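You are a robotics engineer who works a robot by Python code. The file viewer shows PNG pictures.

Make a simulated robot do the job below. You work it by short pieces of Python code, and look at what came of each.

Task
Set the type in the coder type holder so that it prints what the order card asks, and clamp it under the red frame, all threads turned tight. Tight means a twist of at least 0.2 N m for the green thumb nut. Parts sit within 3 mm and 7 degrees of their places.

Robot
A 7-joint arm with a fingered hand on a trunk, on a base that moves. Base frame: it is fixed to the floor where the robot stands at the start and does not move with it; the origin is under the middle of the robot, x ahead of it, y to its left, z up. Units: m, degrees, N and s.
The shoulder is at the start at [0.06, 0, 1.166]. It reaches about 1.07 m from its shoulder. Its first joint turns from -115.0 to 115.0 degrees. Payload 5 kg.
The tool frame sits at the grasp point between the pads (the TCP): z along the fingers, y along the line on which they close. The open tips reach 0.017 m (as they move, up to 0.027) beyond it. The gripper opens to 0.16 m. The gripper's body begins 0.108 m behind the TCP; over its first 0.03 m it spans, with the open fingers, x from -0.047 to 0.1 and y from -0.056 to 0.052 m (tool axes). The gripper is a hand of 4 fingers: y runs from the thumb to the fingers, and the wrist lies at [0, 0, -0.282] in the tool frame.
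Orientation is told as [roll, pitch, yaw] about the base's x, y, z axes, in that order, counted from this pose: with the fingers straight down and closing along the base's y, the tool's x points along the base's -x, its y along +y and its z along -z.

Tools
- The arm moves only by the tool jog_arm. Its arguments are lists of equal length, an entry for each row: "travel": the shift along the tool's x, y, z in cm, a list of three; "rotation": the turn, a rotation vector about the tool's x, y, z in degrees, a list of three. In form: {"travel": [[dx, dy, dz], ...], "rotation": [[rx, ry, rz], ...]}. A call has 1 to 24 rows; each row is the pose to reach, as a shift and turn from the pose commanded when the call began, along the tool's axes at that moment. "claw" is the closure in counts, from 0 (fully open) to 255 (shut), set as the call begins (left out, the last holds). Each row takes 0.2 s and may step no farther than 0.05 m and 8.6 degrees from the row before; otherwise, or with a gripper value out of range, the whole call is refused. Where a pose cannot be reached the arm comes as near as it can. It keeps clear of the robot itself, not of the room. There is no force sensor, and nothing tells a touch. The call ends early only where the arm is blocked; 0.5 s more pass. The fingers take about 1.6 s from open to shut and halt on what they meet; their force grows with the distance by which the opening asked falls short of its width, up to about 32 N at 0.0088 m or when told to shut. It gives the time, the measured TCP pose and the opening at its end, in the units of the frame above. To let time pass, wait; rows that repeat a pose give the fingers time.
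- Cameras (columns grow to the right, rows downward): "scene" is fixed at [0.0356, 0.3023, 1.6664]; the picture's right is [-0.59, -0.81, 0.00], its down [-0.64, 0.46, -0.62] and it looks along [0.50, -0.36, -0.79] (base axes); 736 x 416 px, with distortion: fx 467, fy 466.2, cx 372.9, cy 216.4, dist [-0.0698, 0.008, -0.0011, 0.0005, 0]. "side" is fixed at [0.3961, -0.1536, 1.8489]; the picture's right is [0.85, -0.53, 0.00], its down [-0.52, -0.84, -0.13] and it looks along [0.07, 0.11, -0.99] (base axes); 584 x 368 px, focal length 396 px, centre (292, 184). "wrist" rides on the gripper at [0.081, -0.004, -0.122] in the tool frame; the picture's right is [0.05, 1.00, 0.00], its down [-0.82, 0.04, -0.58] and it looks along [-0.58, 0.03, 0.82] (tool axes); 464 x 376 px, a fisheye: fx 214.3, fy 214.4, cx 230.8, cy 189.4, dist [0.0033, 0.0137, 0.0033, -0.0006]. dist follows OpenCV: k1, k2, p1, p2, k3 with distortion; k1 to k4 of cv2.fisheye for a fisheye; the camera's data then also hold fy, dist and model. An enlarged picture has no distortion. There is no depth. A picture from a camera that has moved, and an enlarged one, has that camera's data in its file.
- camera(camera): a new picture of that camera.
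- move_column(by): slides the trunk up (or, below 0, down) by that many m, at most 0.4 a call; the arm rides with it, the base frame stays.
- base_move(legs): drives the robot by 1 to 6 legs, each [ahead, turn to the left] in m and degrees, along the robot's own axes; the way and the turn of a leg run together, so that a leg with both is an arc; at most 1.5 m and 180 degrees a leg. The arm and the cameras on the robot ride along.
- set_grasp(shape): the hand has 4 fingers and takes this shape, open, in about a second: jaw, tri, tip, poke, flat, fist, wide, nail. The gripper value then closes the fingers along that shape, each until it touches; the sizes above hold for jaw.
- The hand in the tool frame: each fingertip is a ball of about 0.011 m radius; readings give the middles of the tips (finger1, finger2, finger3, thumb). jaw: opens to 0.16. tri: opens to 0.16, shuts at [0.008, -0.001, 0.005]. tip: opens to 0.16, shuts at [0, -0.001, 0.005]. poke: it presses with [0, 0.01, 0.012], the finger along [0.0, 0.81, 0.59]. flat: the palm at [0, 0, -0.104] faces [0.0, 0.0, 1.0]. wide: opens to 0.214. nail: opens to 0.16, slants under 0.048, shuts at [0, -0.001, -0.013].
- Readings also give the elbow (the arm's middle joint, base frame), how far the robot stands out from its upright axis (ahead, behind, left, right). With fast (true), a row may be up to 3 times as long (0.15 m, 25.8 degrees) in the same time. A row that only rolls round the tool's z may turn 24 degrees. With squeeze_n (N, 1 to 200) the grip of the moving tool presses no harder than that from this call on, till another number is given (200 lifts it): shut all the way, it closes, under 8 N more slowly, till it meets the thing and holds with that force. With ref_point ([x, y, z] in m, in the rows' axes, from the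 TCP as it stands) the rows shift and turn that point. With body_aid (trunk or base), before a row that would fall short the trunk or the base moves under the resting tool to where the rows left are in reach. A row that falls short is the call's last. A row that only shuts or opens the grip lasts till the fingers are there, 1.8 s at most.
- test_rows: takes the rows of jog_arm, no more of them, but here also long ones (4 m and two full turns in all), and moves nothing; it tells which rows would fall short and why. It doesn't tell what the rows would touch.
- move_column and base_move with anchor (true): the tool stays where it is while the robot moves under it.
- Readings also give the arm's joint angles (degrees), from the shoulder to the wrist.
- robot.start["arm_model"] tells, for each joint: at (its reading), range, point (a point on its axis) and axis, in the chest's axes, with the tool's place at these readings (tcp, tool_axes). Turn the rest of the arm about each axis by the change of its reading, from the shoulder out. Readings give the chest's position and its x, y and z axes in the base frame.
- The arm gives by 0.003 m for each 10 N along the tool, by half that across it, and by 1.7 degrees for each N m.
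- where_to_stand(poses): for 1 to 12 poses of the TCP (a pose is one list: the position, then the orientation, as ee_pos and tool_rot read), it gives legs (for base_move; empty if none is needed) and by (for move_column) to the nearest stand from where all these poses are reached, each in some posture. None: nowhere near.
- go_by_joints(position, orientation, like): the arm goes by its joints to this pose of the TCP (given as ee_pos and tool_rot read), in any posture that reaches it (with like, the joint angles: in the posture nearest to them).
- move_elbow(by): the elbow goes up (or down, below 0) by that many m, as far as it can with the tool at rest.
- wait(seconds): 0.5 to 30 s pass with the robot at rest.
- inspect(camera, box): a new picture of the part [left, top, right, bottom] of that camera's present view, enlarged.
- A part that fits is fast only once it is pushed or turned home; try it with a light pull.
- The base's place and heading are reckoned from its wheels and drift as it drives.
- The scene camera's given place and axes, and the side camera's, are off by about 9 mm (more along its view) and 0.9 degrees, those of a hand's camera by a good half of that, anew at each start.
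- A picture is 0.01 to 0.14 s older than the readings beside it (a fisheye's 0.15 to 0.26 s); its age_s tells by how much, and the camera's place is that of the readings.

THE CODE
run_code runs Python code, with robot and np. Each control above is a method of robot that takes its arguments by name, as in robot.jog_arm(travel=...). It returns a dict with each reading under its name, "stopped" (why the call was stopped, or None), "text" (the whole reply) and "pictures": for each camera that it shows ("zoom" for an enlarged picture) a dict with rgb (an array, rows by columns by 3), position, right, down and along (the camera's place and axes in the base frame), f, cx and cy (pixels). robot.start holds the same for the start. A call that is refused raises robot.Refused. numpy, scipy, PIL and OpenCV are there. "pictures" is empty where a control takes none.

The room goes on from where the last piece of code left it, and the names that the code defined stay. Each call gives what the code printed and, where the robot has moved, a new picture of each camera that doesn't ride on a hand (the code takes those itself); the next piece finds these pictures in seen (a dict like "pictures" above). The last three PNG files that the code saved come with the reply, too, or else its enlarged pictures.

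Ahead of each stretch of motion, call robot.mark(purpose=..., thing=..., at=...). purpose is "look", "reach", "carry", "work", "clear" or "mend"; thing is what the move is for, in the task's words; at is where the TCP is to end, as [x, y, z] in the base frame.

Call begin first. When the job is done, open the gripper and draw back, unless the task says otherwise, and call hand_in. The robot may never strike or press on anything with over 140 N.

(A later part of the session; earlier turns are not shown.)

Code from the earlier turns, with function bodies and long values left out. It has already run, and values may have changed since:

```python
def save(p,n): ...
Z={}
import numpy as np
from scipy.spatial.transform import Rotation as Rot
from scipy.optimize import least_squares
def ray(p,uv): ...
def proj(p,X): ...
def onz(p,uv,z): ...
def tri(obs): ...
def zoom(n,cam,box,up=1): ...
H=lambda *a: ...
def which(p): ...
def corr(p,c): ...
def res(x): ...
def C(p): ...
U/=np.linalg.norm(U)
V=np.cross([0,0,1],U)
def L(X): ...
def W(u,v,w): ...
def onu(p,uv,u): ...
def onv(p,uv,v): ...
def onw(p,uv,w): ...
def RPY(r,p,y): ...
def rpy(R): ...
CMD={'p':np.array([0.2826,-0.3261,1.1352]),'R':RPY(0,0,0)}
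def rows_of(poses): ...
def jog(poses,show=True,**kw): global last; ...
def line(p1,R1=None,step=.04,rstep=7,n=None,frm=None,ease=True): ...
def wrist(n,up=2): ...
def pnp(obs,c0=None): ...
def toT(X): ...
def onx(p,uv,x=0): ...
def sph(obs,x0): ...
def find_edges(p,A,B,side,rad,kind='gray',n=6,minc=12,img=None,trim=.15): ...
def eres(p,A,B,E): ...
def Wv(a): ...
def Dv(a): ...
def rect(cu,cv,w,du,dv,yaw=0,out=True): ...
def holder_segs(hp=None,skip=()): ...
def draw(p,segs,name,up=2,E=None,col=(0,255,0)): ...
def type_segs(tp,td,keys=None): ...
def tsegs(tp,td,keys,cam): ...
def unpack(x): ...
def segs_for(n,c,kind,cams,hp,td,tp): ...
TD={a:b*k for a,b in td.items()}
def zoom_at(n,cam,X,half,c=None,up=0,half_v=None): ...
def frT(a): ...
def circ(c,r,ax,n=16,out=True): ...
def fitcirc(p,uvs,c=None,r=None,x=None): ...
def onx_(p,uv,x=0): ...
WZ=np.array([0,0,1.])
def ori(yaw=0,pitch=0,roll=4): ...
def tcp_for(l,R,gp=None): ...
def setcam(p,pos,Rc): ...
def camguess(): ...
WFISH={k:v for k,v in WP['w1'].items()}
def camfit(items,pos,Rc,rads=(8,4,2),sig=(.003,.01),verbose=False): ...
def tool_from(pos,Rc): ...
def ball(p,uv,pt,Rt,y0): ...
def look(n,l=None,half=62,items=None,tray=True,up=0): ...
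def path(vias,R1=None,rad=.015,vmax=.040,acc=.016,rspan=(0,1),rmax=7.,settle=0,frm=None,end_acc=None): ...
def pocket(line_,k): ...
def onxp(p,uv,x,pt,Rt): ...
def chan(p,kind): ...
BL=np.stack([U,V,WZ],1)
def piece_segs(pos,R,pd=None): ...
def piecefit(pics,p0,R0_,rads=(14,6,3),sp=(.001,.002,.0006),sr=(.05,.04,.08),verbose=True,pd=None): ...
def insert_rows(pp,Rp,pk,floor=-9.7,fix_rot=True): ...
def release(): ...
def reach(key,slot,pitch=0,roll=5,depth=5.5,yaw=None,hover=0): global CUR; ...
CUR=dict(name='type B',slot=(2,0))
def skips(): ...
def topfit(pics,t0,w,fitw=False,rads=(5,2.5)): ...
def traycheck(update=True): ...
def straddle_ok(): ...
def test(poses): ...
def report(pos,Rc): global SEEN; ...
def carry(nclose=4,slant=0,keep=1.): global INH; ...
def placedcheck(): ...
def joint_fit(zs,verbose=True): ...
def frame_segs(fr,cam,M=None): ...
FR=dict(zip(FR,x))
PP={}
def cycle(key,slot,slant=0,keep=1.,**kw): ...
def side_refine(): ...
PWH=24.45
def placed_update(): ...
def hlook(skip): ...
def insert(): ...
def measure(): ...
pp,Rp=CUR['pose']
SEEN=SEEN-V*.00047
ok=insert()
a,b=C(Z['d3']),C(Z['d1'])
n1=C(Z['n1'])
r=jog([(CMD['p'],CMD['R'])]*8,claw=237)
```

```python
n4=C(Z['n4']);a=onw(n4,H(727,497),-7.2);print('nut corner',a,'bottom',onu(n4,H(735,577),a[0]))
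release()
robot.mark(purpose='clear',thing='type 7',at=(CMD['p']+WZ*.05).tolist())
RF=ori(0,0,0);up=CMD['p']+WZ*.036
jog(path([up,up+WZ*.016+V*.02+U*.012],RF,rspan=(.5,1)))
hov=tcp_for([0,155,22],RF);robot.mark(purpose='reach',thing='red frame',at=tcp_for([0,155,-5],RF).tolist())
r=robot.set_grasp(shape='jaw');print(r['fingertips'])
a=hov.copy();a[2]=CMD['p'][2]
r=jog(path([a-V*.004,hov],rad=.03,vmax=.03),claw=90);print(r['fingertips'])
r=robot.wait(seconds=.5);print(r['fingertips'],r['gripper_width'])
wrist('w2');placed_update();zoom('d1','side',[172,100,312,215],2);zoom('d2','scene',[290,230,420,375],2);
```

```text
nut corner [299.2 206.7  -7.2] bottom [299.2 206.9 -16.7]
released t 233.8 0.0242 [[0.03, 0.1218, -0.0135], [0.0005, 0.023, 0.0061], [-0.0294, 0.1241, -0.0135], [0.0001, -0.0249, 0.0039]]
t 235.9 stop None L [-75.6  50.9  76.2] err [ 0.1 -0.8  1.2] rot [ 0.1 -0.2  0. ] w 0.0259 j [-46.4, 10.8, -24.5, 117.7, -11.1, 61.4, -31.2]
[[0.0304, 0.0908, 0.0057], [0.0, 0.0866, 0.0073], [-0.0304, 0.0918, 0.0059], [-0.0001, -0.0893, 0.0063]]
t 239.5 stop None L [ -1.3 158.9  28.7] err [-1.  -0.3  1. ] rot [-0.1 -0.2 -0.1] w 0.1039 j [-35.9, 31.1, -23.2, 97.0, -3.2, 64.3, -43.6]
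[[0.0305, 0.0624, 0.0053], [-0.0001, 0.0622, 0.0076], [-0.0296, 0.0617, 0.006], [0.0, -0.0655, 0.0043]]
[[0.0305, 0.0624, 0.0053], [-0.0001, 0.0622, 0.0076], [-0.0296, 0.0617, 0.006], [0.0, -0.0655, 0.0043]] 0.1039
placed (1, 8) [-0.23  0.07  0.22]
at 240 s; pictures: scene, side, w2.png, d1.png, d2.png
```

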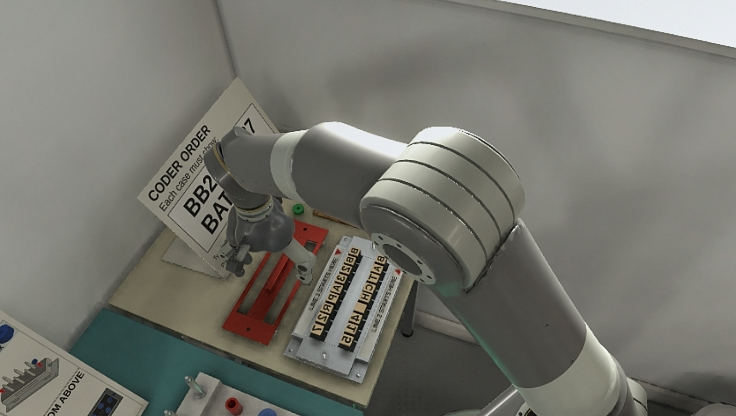

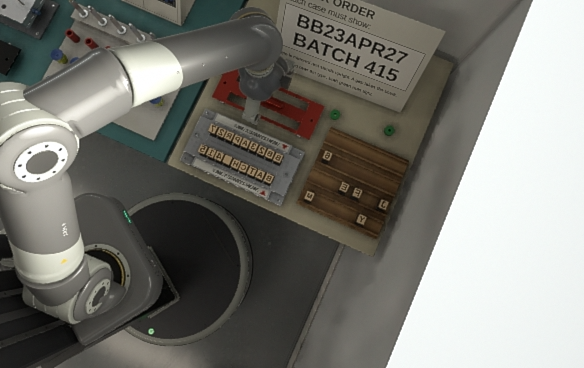

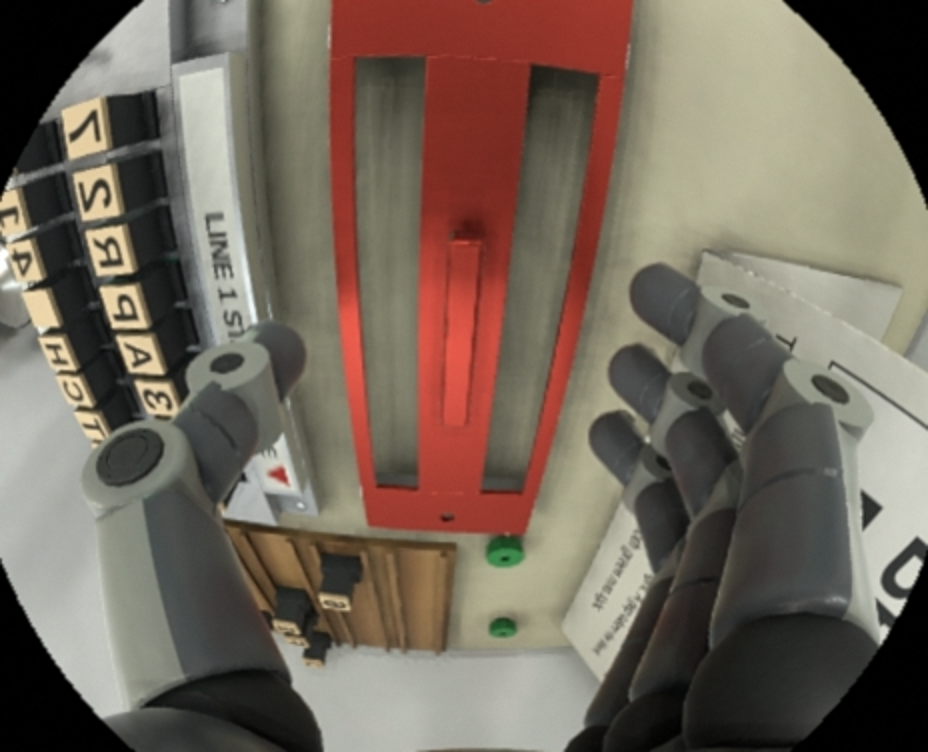

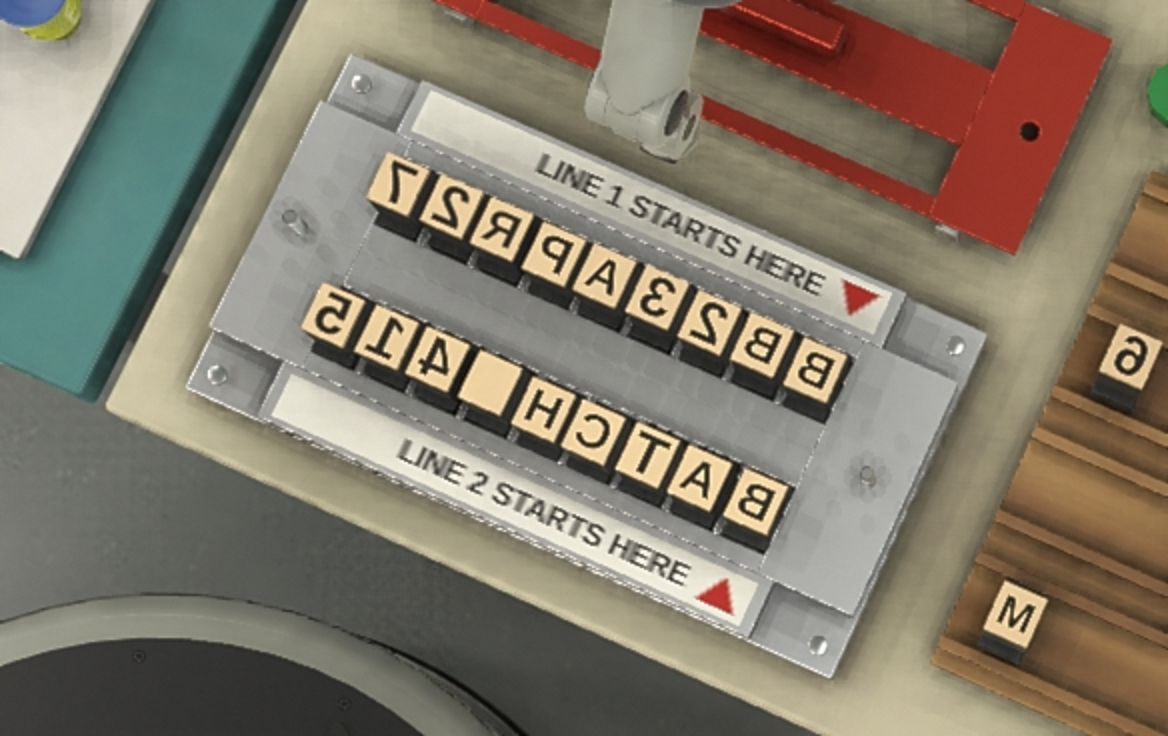

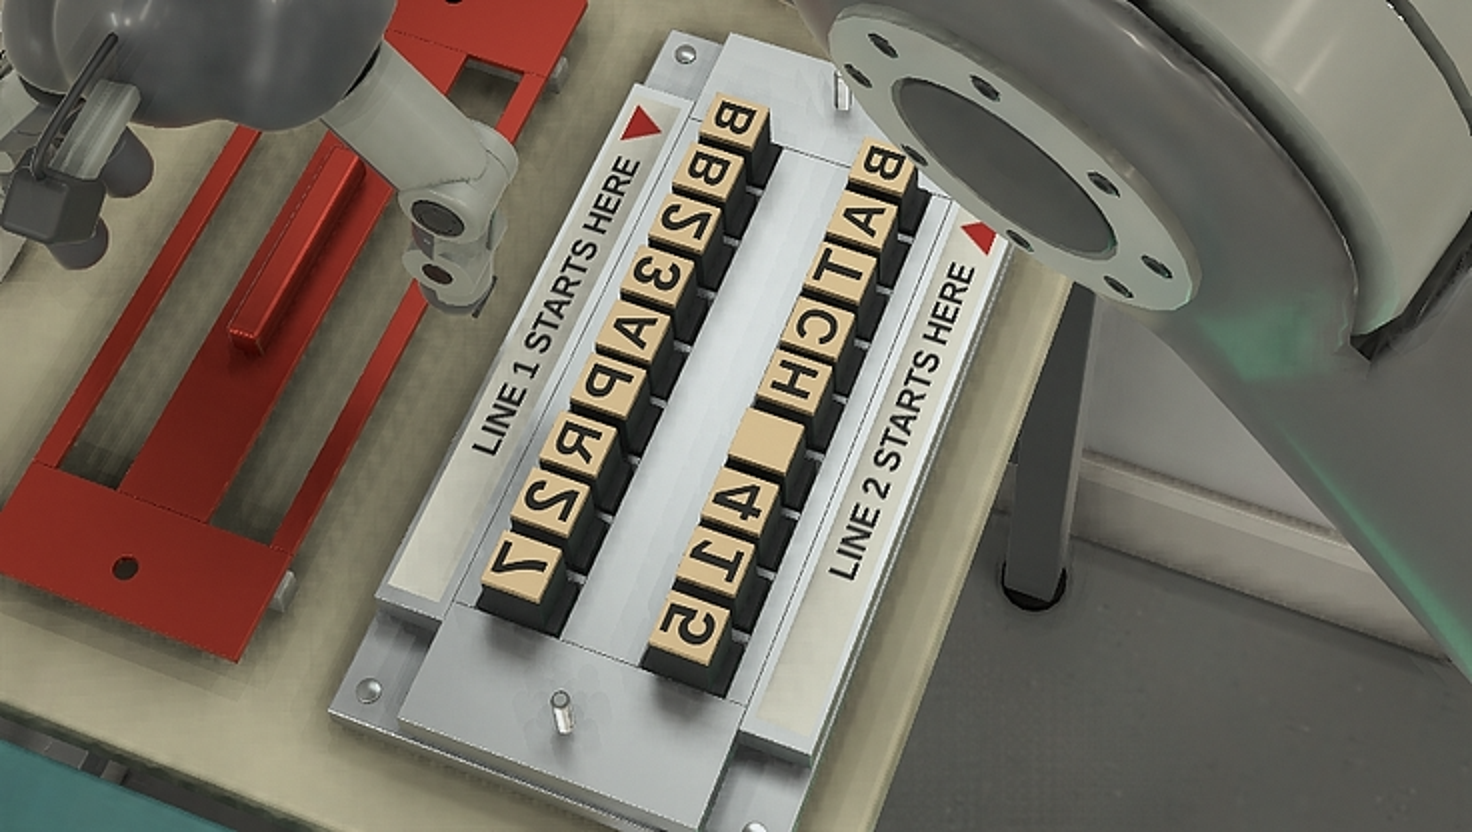

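```python
pos,Rc=camguess();wg=setcam(WFISH,pos,Rc)
za=zoom('f1','wrist',[100,100,360,280]);zb=zoom('f2','wrist',[150,10,320,150]);zt=zoom('f3','wrist',[95,140,185,215],2);zf=zoom('f4','wrist',[280,120,380,250],2)
pos,Rc=camfit([(q,lambda c:frame_segs(FR,c),'red') for q in(za,zb)]+[(q,lambda c:tsegs(PP,dict(TD,w=PWH),list(PP),c),'beige') for q in(za,)],pos,Rc,verbose=True);report(pos,Rc)
zoom_at('f5','scene',Wv([0,95,22]),26,half_v=15,up=2);
```

```text
camfit n 398 inl 382 med 0.12
pinch at [ -0.74 154.76  21.65] seen-cmd [-0.44 -6.74 -0.55] rot [ 0.42 -0.19 -0.03]
at 240 s; pictures: f3.png, f4.png, f5.png
```

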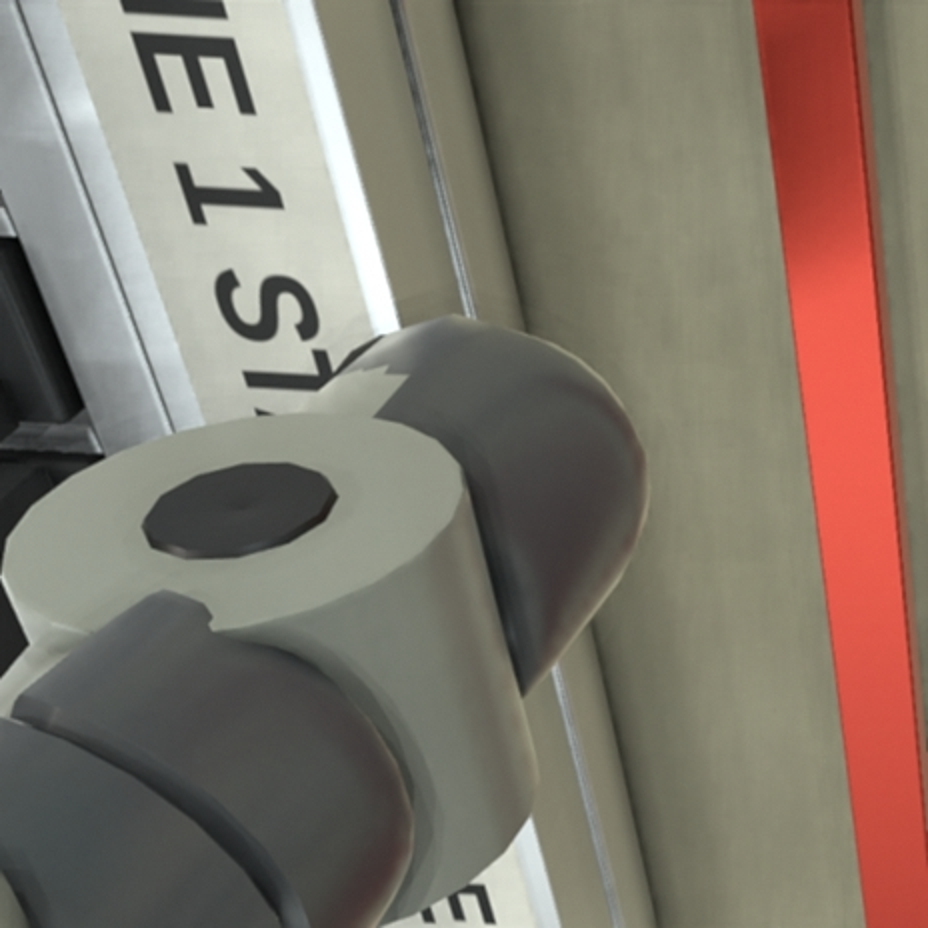

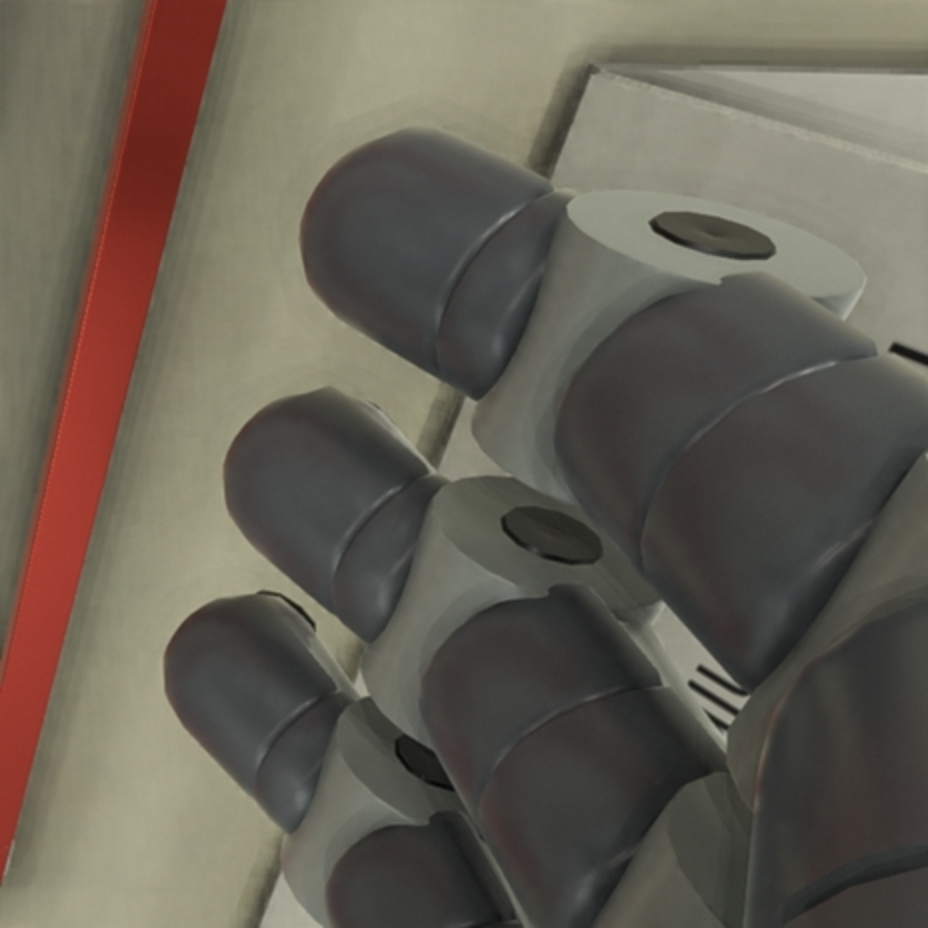

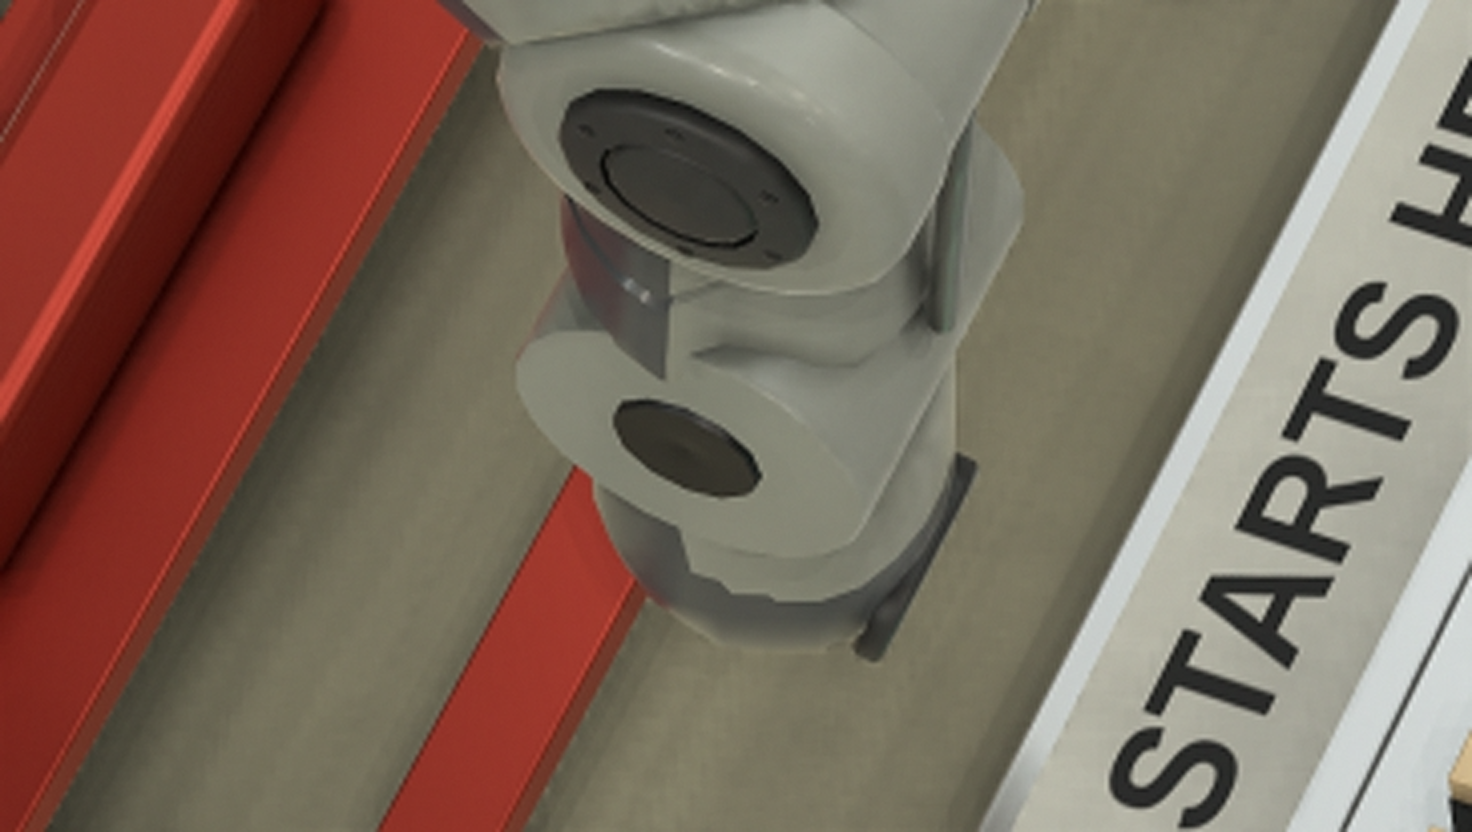

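```python
pt,Rt=tool_from(pos,Rc)
def ballx(p,uv,x0,y0,r=None):
    s=least_squares(lambda q:(np.linalg.norm(np.cross(ray(p,uv),pt+Rt@np.array([x0,q[0],q[1]])/1000-p['position']),axis=1)*1000-(r or q[2])),[y0,5,11]);return s.x.round(1),L(pt+Rt@np.array([x0,s.x[0],s.x[1]])/1000).round(1)
p=setcam(zt,pos,Rc);print('thumb',ballx(p,np.array([(500,325),(560,345),(605,380),(638,430),(650,485),(640,540),(620,580)])/2,0,-65))
print('hub',onxp(p,H(240,510),18.9,pt,Rt),onxp(C(Z['f5']),H(686,448),18.9,pt,Rt))
f5=C(Z['f5']);print('nail',onxp(f5,H(876,662),7.5,pt,Rt),onxp(f5,H(978,463),-7.5,pt,Rt),'back',onxp(f5,H(955,400),0,pt,Rt))
p=setcam(zf,pos,Rc)
for x0,uv in[(30,[(420,127),(375,138),(330,168),(305,210),(300,250),(312,288)]),(0,[(325,387),(285,397),(245,422),(226,460),(225,495),(238,525)]),(-30,[(245,594),(210,602),(180,625),(165,660),(167,695),(180,722)])]:
    print('finger',ballx(p,np.array(uv)/2,x0,62))
print('strip edge',onw(setcam(zt,pos,Rc),H(347,165),0),'base bottom',onw(setcam(zt,pos,Rc),H(490,165),-17))
```

```text
thumb (array([-63.9,   4.9,  13.1]), array([-0.8, 88.5, 21.8]))
hub [ 18.9 -60.8 -27.5] [ 18.9 -67.  -30.1]
nail [  7.5 -70.1  15.7] [ -7.5 -71.3  12. ] back [  0.  -75.6 -11.2]
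finger (array([68.1, 10.8, 10.9]), array([-30.7, 220.6,  16.7]))
finger (array([66.9,  8.3, 10.7]), array([ -0.7, 219.4,  19.3]))
finger (array([66.2,  6.2, 10.8]), array([ 29.3, 218.6,  21.5]))
strip edge [-18.1  73.    0. ] base bottom [-11.5  77.1 -17. ]
at 240 s; pictures: none, as the robot has not moved
```

```python
g=tcp_for([.3,156.6,-4.3],RF);mid=tcp_for([.3,157.2,10],RF)
robot.mark(purpose='reach',thing='red frame',at=g.tolist())
r=jog([(mid,RF)]+line(g+V*.0006,RF,n=3,frm=(mid,RF)))
r=jog([(g,RF)]*2+[(g-V*.0004,RF)]*4,claw=255,squeeze_n=18);print(r['fingertips'])
def flook(extra=None):
    pos,Rc=camguess();wg=setcam(WFISH,pos,Rc);return [zoom(n,'wrist',b) for n,b in(('f1',[100,100,360,280]),('f2',[150,10,320,150]))],pos,Rc
zs_,pos,Rc=flook();draw(setcam(zs_[0],pos,Rc),[frame_segs(FR,pos)[:2]],'d1')
z=zoom_at('f5','scene',Wv([-20,120,0]),60,half_v=34);draw(C(z),[frame_segs(FR,C(z)['position'])[:2]],'d2');
```

```text
t 241.1 stop None L [  0.6 161.3   2.2] err [ 0.6 -0.1  0.8] rot [ 0.  -0.2 -0.1] w 0.1039 j [-35.2, 33.2, -22.3, 97.7, -1.3, 60.9, -43.2]
t 243.2 stop None L [  0.7 160.7   2.2] err [0.7 0.3 0.8] rot [ 0.  -0.2 -0.1] w 0.089 j [-35.2, 33.2, -22.3, 97.8, -1.2, 60.8, -43.2]
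[[0.0298, 0.0534, 0.0058], [-0.0002, 0.0539, 0.0057], [-0.0296, 0.0545, 0.0061], [0.0003, -0.0599, 0.0044]]
at 243 s; pictures: scene, side, f2.png, d1.png, d2.png
```

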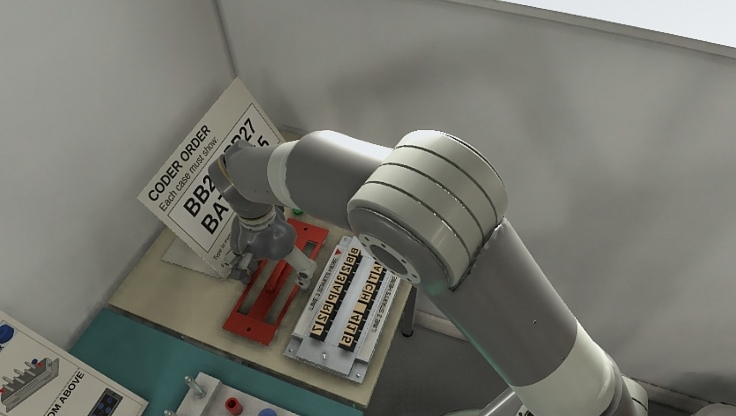

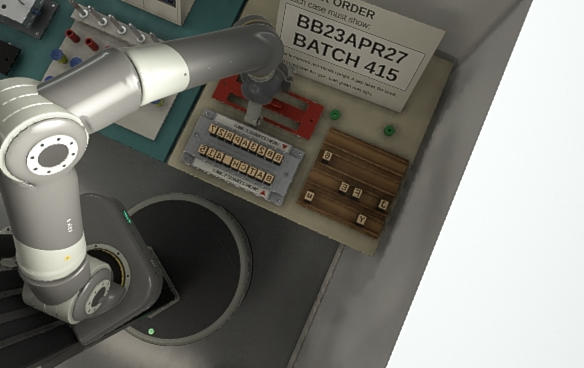

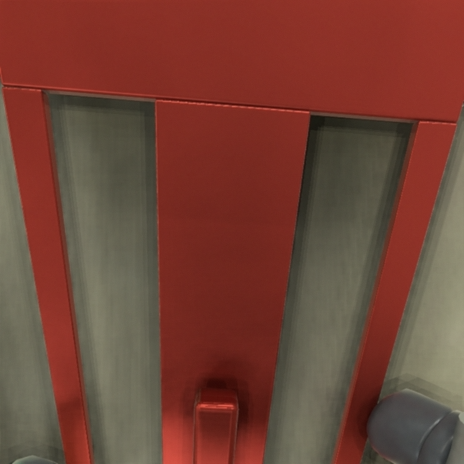

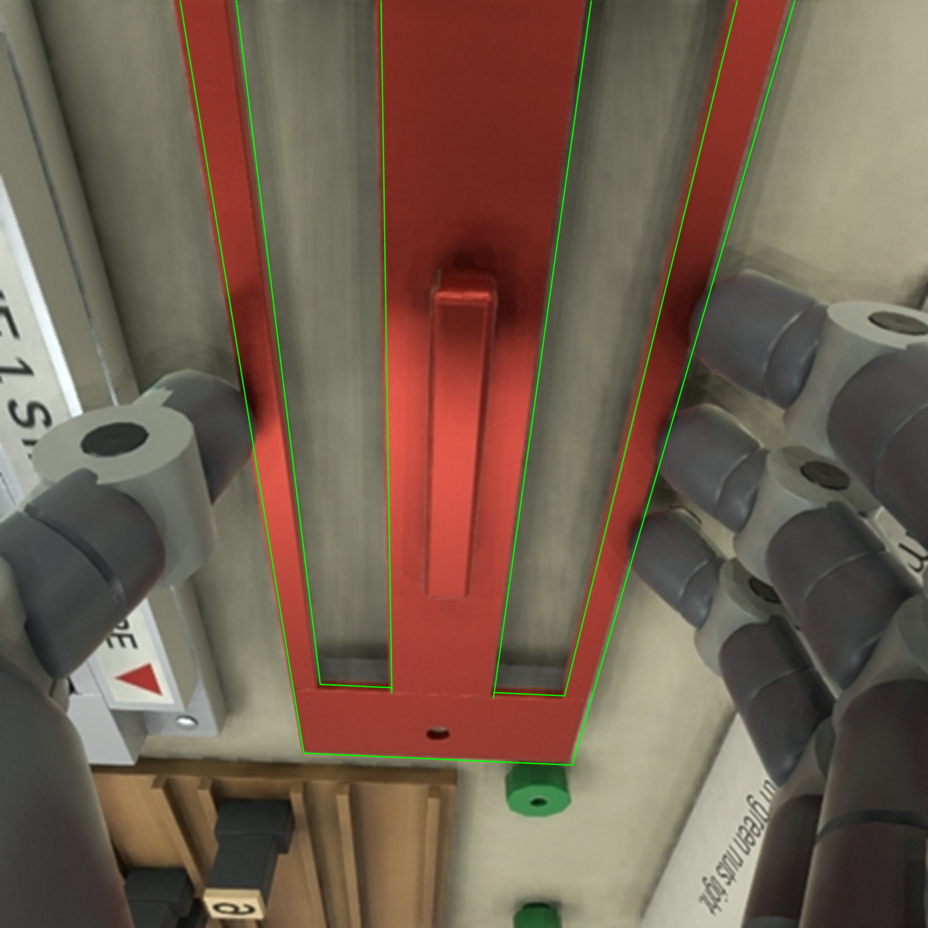

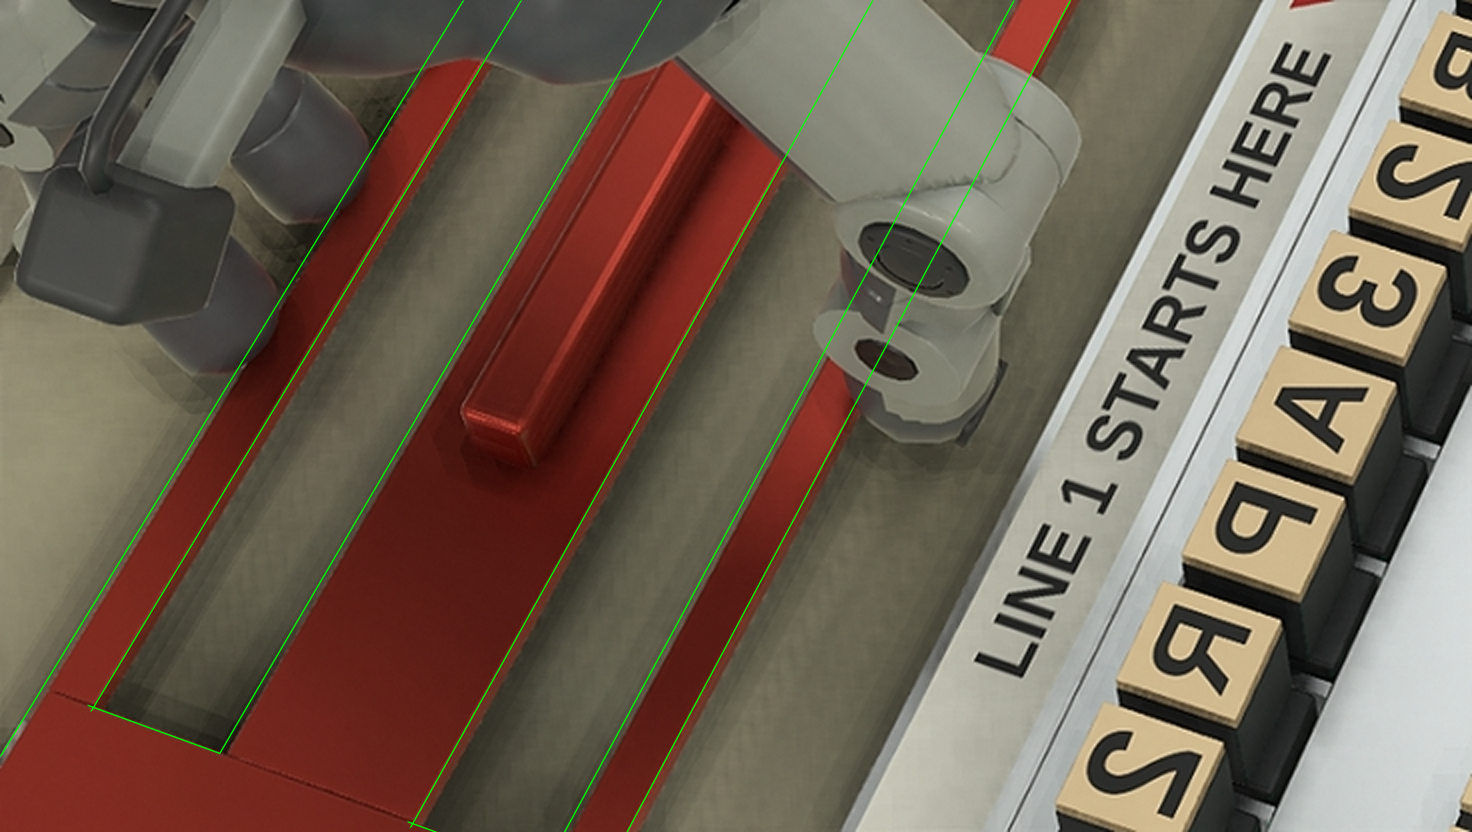

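```python
FC=Wv([0,155,FR['w']])
def framefit(M0,pics,rads=(8,4,2)):
    x=np.zeros(6);c0=M0[0]@FC+M0[1]
    def Mx(x):
        R=Rot.from_rotvec(BL@x[3:]).as_matrix()@M0[0];return R,c0+BL@x[:3]-R@FC
    for rad in rads:
        D=[(p,find_edges(p,*frame_segs(FR,p['position'],Mx(x)),rad,'red',n=4,img=z,minc=15)) for p,z in pics]
        s=least_squares(lambda y:np.concatenate([eres(p,*frame_segs(FR,p['position'],Mx(y))[:2],E)/(.15*rad) for p,E in D]),x,loss='cauchy',x_scale=.001);x=s.x
    M=Mx(x);print('frame centre',L(M[0]@FC+M[1]).round(2),'rot',(BL.T@Rot.from_matrix(M[0]).as_rotvec(degrees=True)).round(2),'holes',[L(M[0]@(FC+U*k*.122)+M[1]).round(1) for k in(-1,1)],'n',[len(E) for p,E in D],'med',(np.median(abs(s.fun))*.15*rad).round(2));return M
def fixed_pics(c):
    out=[]
    for cam,h,hv in(('scene',60,34),('side',48,30)):
        for k in(-1,1):
            z=zoom_at('fx%s%d'%(cam,k),cam,c+U*.085*k,h,half_v=hv);out.append((C(z),z))
    return out
pg=CMD['p'].copy();M_grip=framefit((np.eye(3),np.zeros(3)),fixed_pics(FC))
robot.mark(purpose='carry',thing='red frame',at=tcp_for([0,0,13],RF).tolist())
r=jog([(pg+WZ*h,RF) for h in(.002,.006,.010,.010)]);print(r['fingertips'])
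M=framefit((M_grip[0],M_grip[1]+WZ*.01),fixed_pics(FC+WZ*.01))
z=zoom_at('f5','scene',Wv([-20,120,0]),60,half_v=34);draw(C(z),[frame_segs(FR,C(z)['position'],M)[:2]],'d2');
```

```text
frame centre [ -0.13 153.87  -5.82] rot [0.   0.02 0.05] holes [array([-122.1,  153.8,   -5.8]), array([121.9, 154. ,  -5.9])] n [117, 51, 76, 121] med 0.14
t 244.5 stop None L [  0.8 158.8  13.7] err [ 0.8 -1.6  2.3] rot [ 0.  -0.2 -0.1] w 0.0672 j [-35.3, 32.3, -22.5, 97.6, -2.1, 62.1, -43.3]
[[0.0289, 0.043, 0.0056], [0.0, 0.0444, 0.0058], [-0.0295, 0.0425, 0.0065], [0.0005, -0.047, 0.0039]]
frame centre [  0.09 152.97  -5.76] rot [0.06 0.03 0.02] holes [array([-121.9,  152.9,   -5.7]), array([122.1, 153. ,  -5.8])] n [111, 42, 69, 117] med 0.15
at 247 s; pictures: scene, side, d2.png
```

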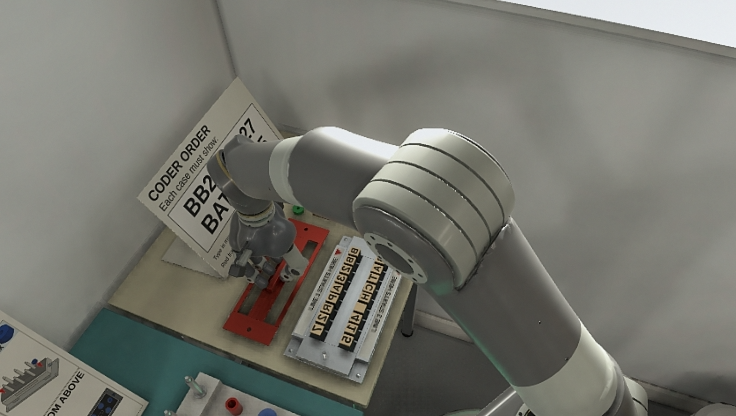

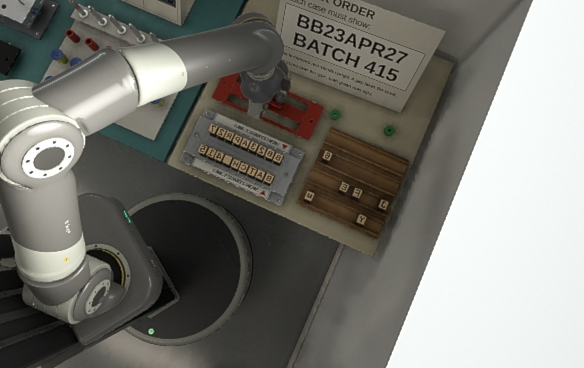

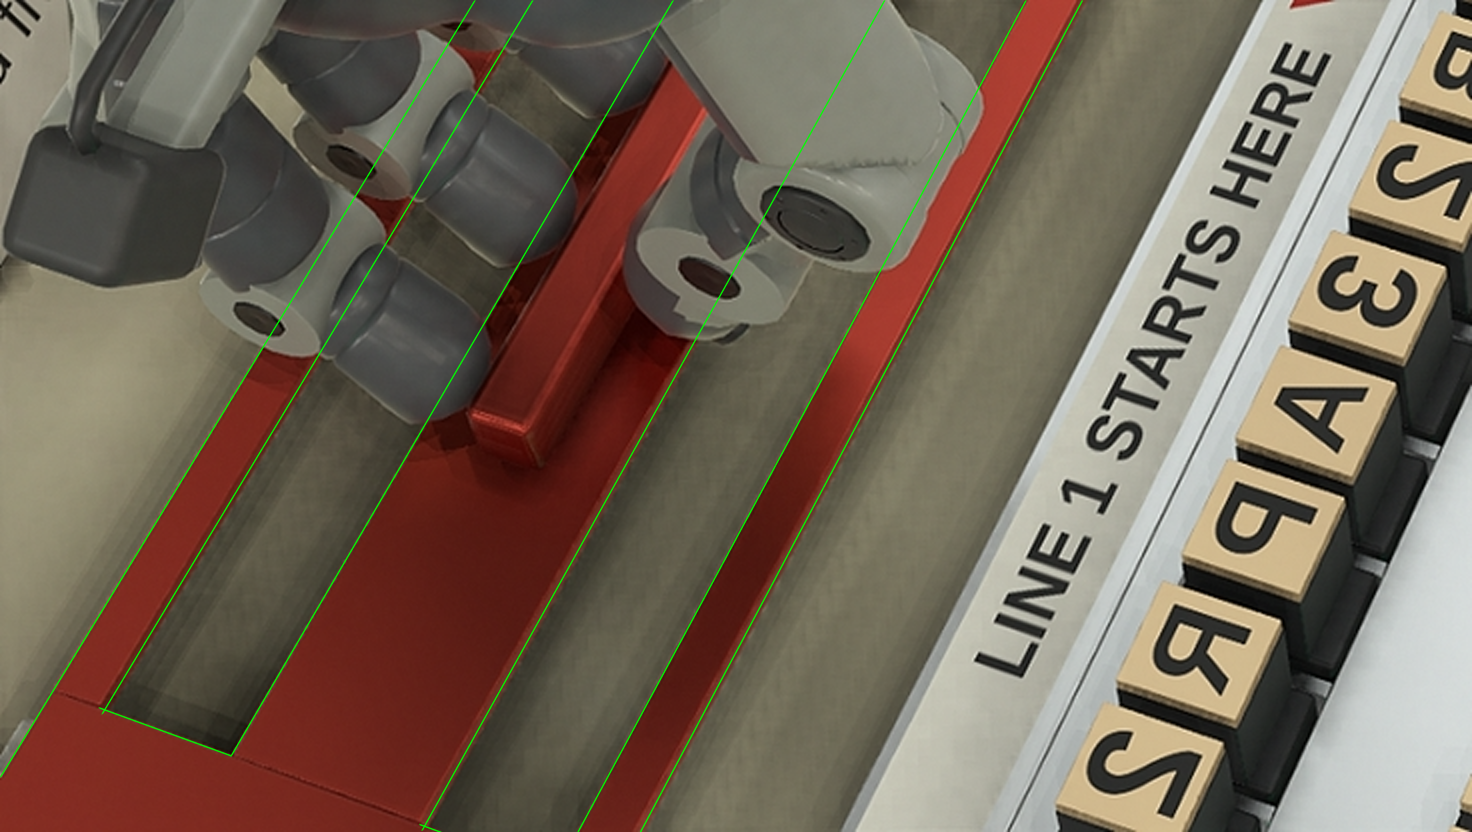

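```python
robot.mark(purpose='mend',thing='red frame',at=tcp_for([-19,153,8],ori(90,0,0)).tolist())
r=jog([(CMD['p'],CMD['R'])],claw=205);print(r['fingertips'])
RE=ori(90,0,0);hov=tcp_for([-16,153,36],RE);a=CMD['p']+WZ*.022
ps=path([a,hov+WZ*.001],frm=None)[:-1]
p1=a+WZ*.003
ps=path([p1])[:-1]+line(hov,RE,frm=(p1,RF),n=6,ease=False)
T,Q=rows_of(ps);print(robot.test_rows(travel=T,rotation=Q)['text'])
ps=path([p1])[:-1]+[(p1,RF)]+line(hov,RE,frm=(p1,RF),rstep=8.2)
r=jog(ps)
r=robot.set_grasp(shape='tip');print(r['fingertips'])
r=jog(path([tcp_for([-16.5,153,20],RE)]),claw=48)
r=robot.wait(seconds=.5);print(r['fingertips'],r['gripper_width']);wrist('w2')
M=framefit(M,fixed_pics(FC))
```

```text
t 247.5 stop None L [  0.7 158.8  13.6] err [ 0.7 -1.6  2.2] rot [-0.1 -0.2 -0.1] w 0.0337 j [-35.3, 32.3, -22.5, 97.6, -2.1, 62.1, -43.3]
[[0.0299, 0.0272, 0.0061], [0.0005, 0.026, 0.0069], [-0.0306, 0.0269, 0.0061], [0.0004, -0.0289, 0.0038]]
every row is in reach
fingertips at the last pose, as now bent (base frame): [[0.478, 0.193, 0.92], [0.504, 0.209, 0.919], [0.528, 0.226, 0.92], [0.534, 0.163, 0.922]]
t 251.5 stop None L [-12.6 159.   42.8] err [ 1.4 -0.5  1.1] rot [-0.1  0.1 -0.1] w 0.0328 j [-21.5, 27.8, -2.6, 97.1, -16.4, 64.6, -122.6]
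[[0.0298, 0.1206, -0.0126], [-0.0004, 0.0888, 0.007], [-0.0293, 0.1211, -0.0125], [-0.0007, -0.0892, 0.0063]]
t 253.7 stop None L [-14.1 159.3  27. ] err [ 0.4 -0.2  1.3] rot [-0.2  0.1 -0.2] w 0.126 j [-22.6, 29.0, -3.8, 97.9, -14.8, 62.2, -122.2]
[[0.0304, 0.125, -0.0152], [0.0003, 0.0744, 0.0062], [-0.0299, 0.1239, -0.0143], [0.0001, -0.0765, 0.0044]] 0.1285
frame centre [  0.08 152.97  -5.84] rot [0.08 0.01 0.04] holes [array([-121.9,  152.9,   -5.8]), array([122.1, 153.1,  -5.9])] n [88, 57, 69, 126] med 0.16
at 254 s; pictures: scene, side, w2.png
```

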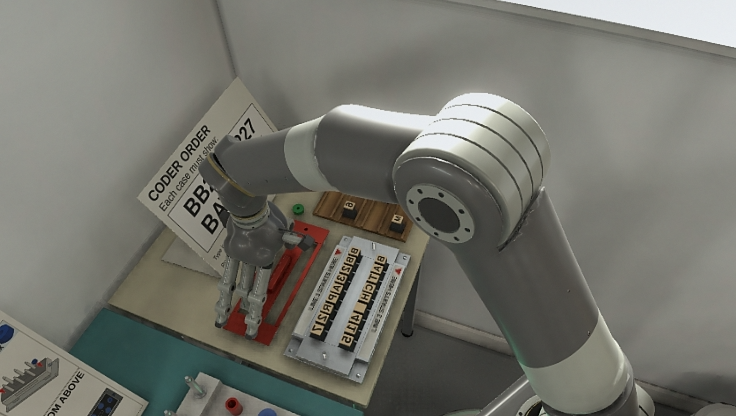

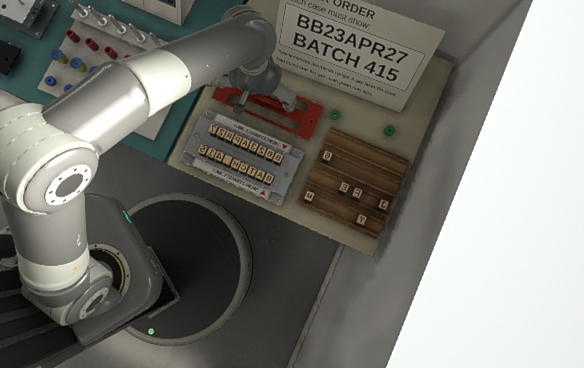

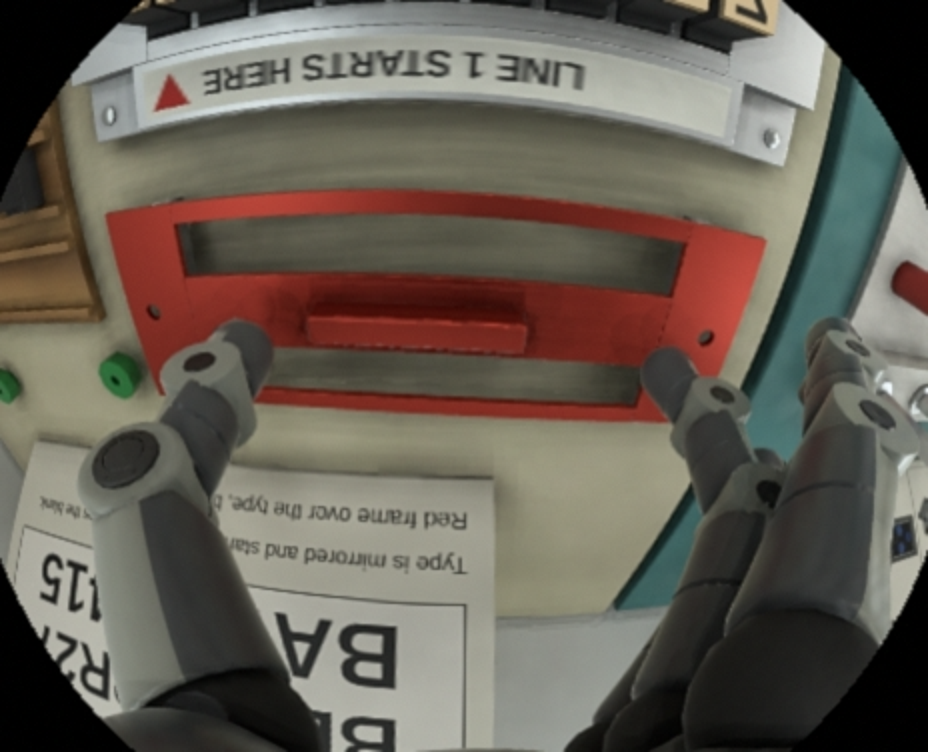

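```python
M_rest=M
pos,Rc=camguess();za=zoom('f1','wrist',[110,90,350,230]);zb=zoom('f2','wrist',[50,80,200,220]);zc=zoom('f3','wrist',[260,90,400,220])
pos,Rc=camfit([(q,lambda c:frame_segs(FR,c,M_rest),'red') for q in(za,zb,zc)],pos,Rc,rads=(14,6,2),sig=(.006,.01),verbose=True);report(pos,Rc);pt,Rt=tool_from(pos,Rc);print('tool origin',L(pt).round(1))
zt=zoom('f4','wrist',[75,145,150,215]);zs=zoom_at('f5','side',Wv([55,153,25]),22,half_v=14);zsc=zoom_at('f6','scene',Wv([-105,153,20]),36,half_v=20)
def seg_t(a,b): return (np.array([pt+Rt@np.array(a)/1000]),np.array([pt+Rt@np.array(b)/1000]))
def ring(c,r):
    t=np.linspace(0,2*np.pi,25);P=pt+(np.array(c)+r*np.stack([0*t,np.cos(t),np.sin(t)],1))@Rt.T/1000;return P[:-1],P[1:]
mk=[ring([0,-76,4.6],13.1),ring([0,78,6.2],10.8)]
draw(setcam(zt,pos,Rc),mk,'d1');draw(C(zs),mk,'d2');draw(C(zsc),mk,'d3');
```

```text
camfit n 436 inl 336 med 0.15
pinch at [-16.75 157.41  20.  ] seen-cmd [ 0.05 -2.09 -0.2 ] rot [-0.09  0.16 -0.23]
tool origin [-14.4 157.4  25.5]
at 254 s; pictures: d1.png, d2.png, d3.png
```

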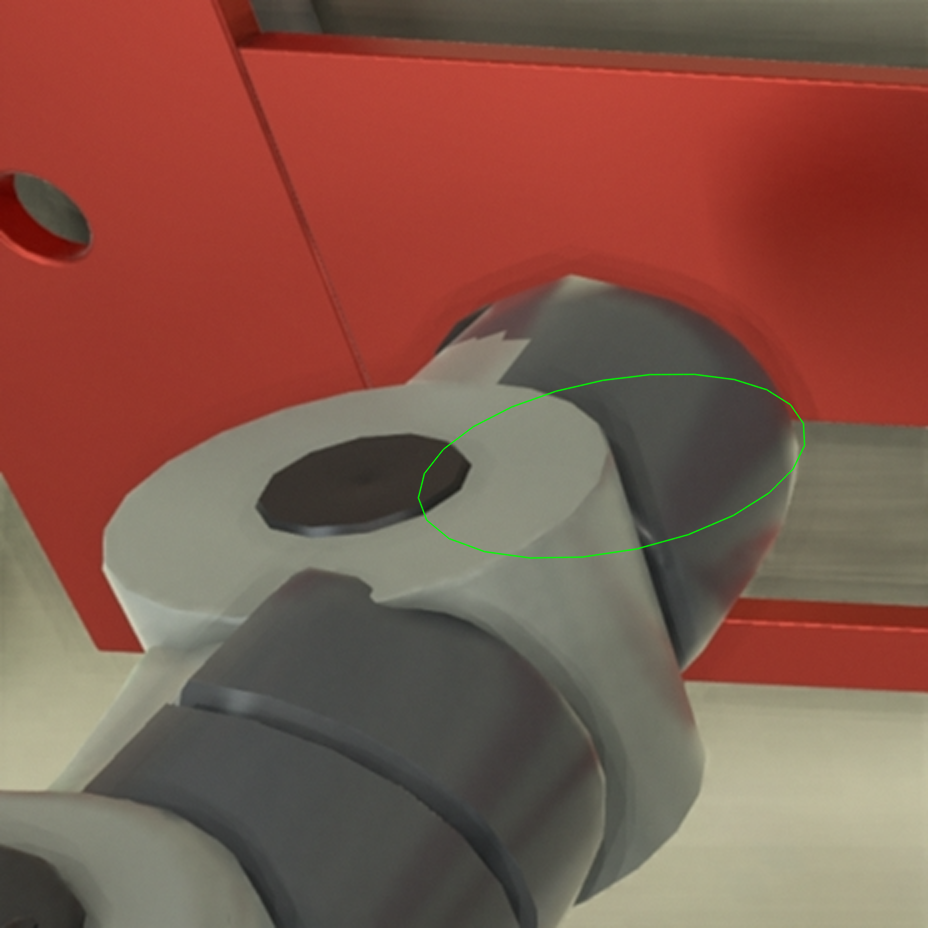

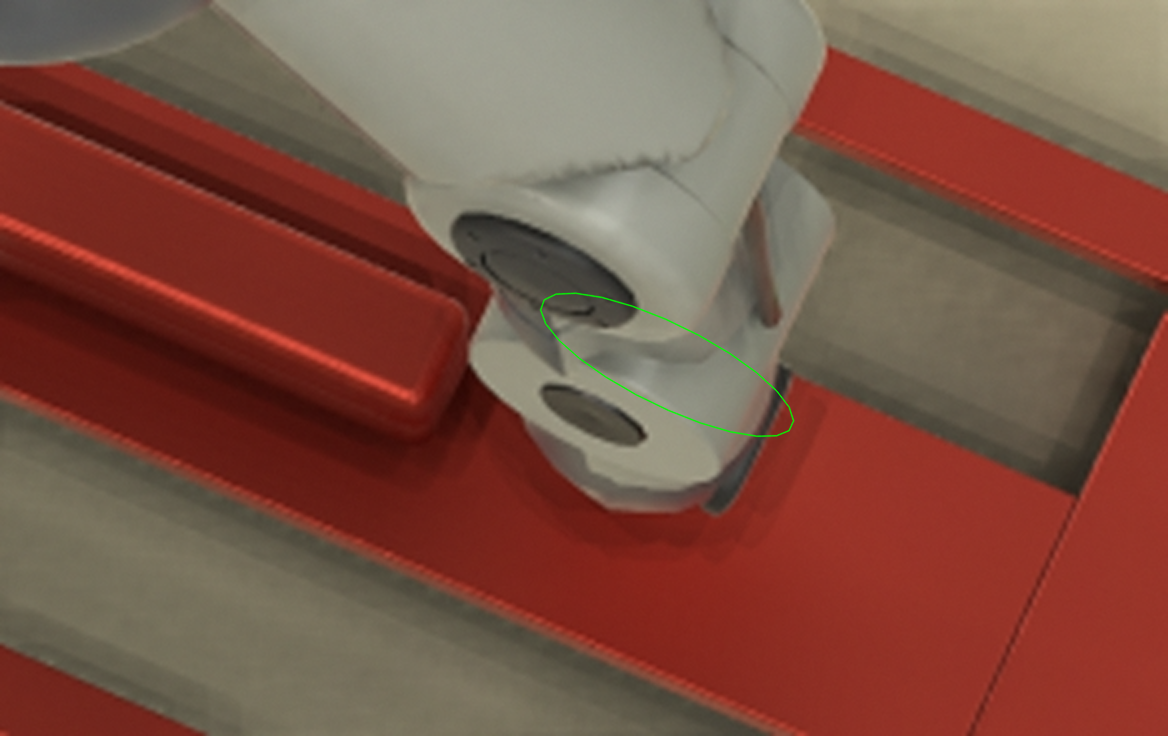

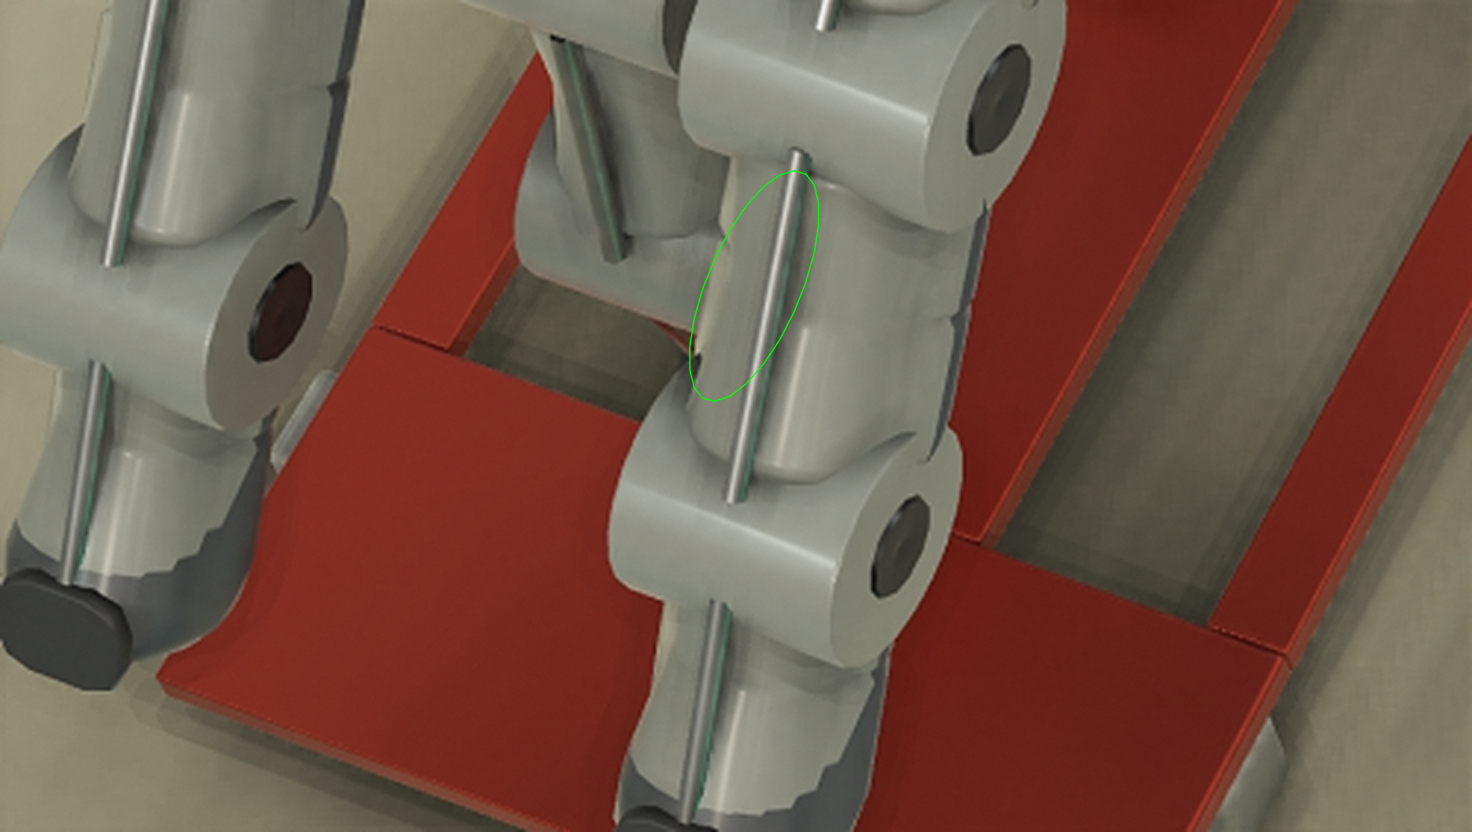

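```python
pw,ps_=setcam(zt,pos,Rc),C(zs)
X,e=tri([(pw,H(365,484)),(ps_,H(594,415))]);hub=(Rt.T@(X-pt)*1000);print('hub',hub.round(1),e)
def onplane(p,uv,ax,val):
    d=ray(p,uv)[0];n=Rt[:,ax];t=(pt+n*val/1000-p['position'])@n/(d@n);return (Rt.T@(p['position']+t*d-pt)*1000).round(1)
print('hub back near/far',onplane(ps_,H(720,468),2,hub[2]+2),onplane(ps_,H(834,228),2,hub[2]+2))
print('nail ends',[onplane(ps_,H(*uv),2,12) for uv in[(716,513),(789,375)]])
print('wrist hub inner near/far',onplane(pw,H(607,445),2,hub[2]-1.5),onplane(pw,H(704,770),2,hub[2]-1.5))
p6=C(zsc)
for y in(122,126,130): print('f1/f3 tendon ends',y,onplane(p6,H(688,820),1,y+7),onplane(p6,H(67,582),1,y+7))
```

```text
hub [ 14.5 -75.5 -20.9] [0.4, 0.4]
hub back near/far [ 14.1 -88.  -18.9] [-11.1 -88.1 -18.9]
nail ends [array([  9. , -85.1,  12. ]), array([ -6.2, -85.8,  12. ])]
wrist hub inner near/far [ 18.9 -59.1 -22.4] [ -6.3 -59.5 -22.4]
f1/f3 tendon ends 122 [ 25.7 129.   -6.3] [-35.9 129.   -7.2]
f1/f3 tendon ends 126 [ 31.1 133.  -19.1] [-29.4 133.  -20. ]
f1/f3 tendon ends 130 [ 36.6 137.  -32. ] [-22.9 137.  -32.8]
at 254 s; pictures: none, as the robot has not moved
```

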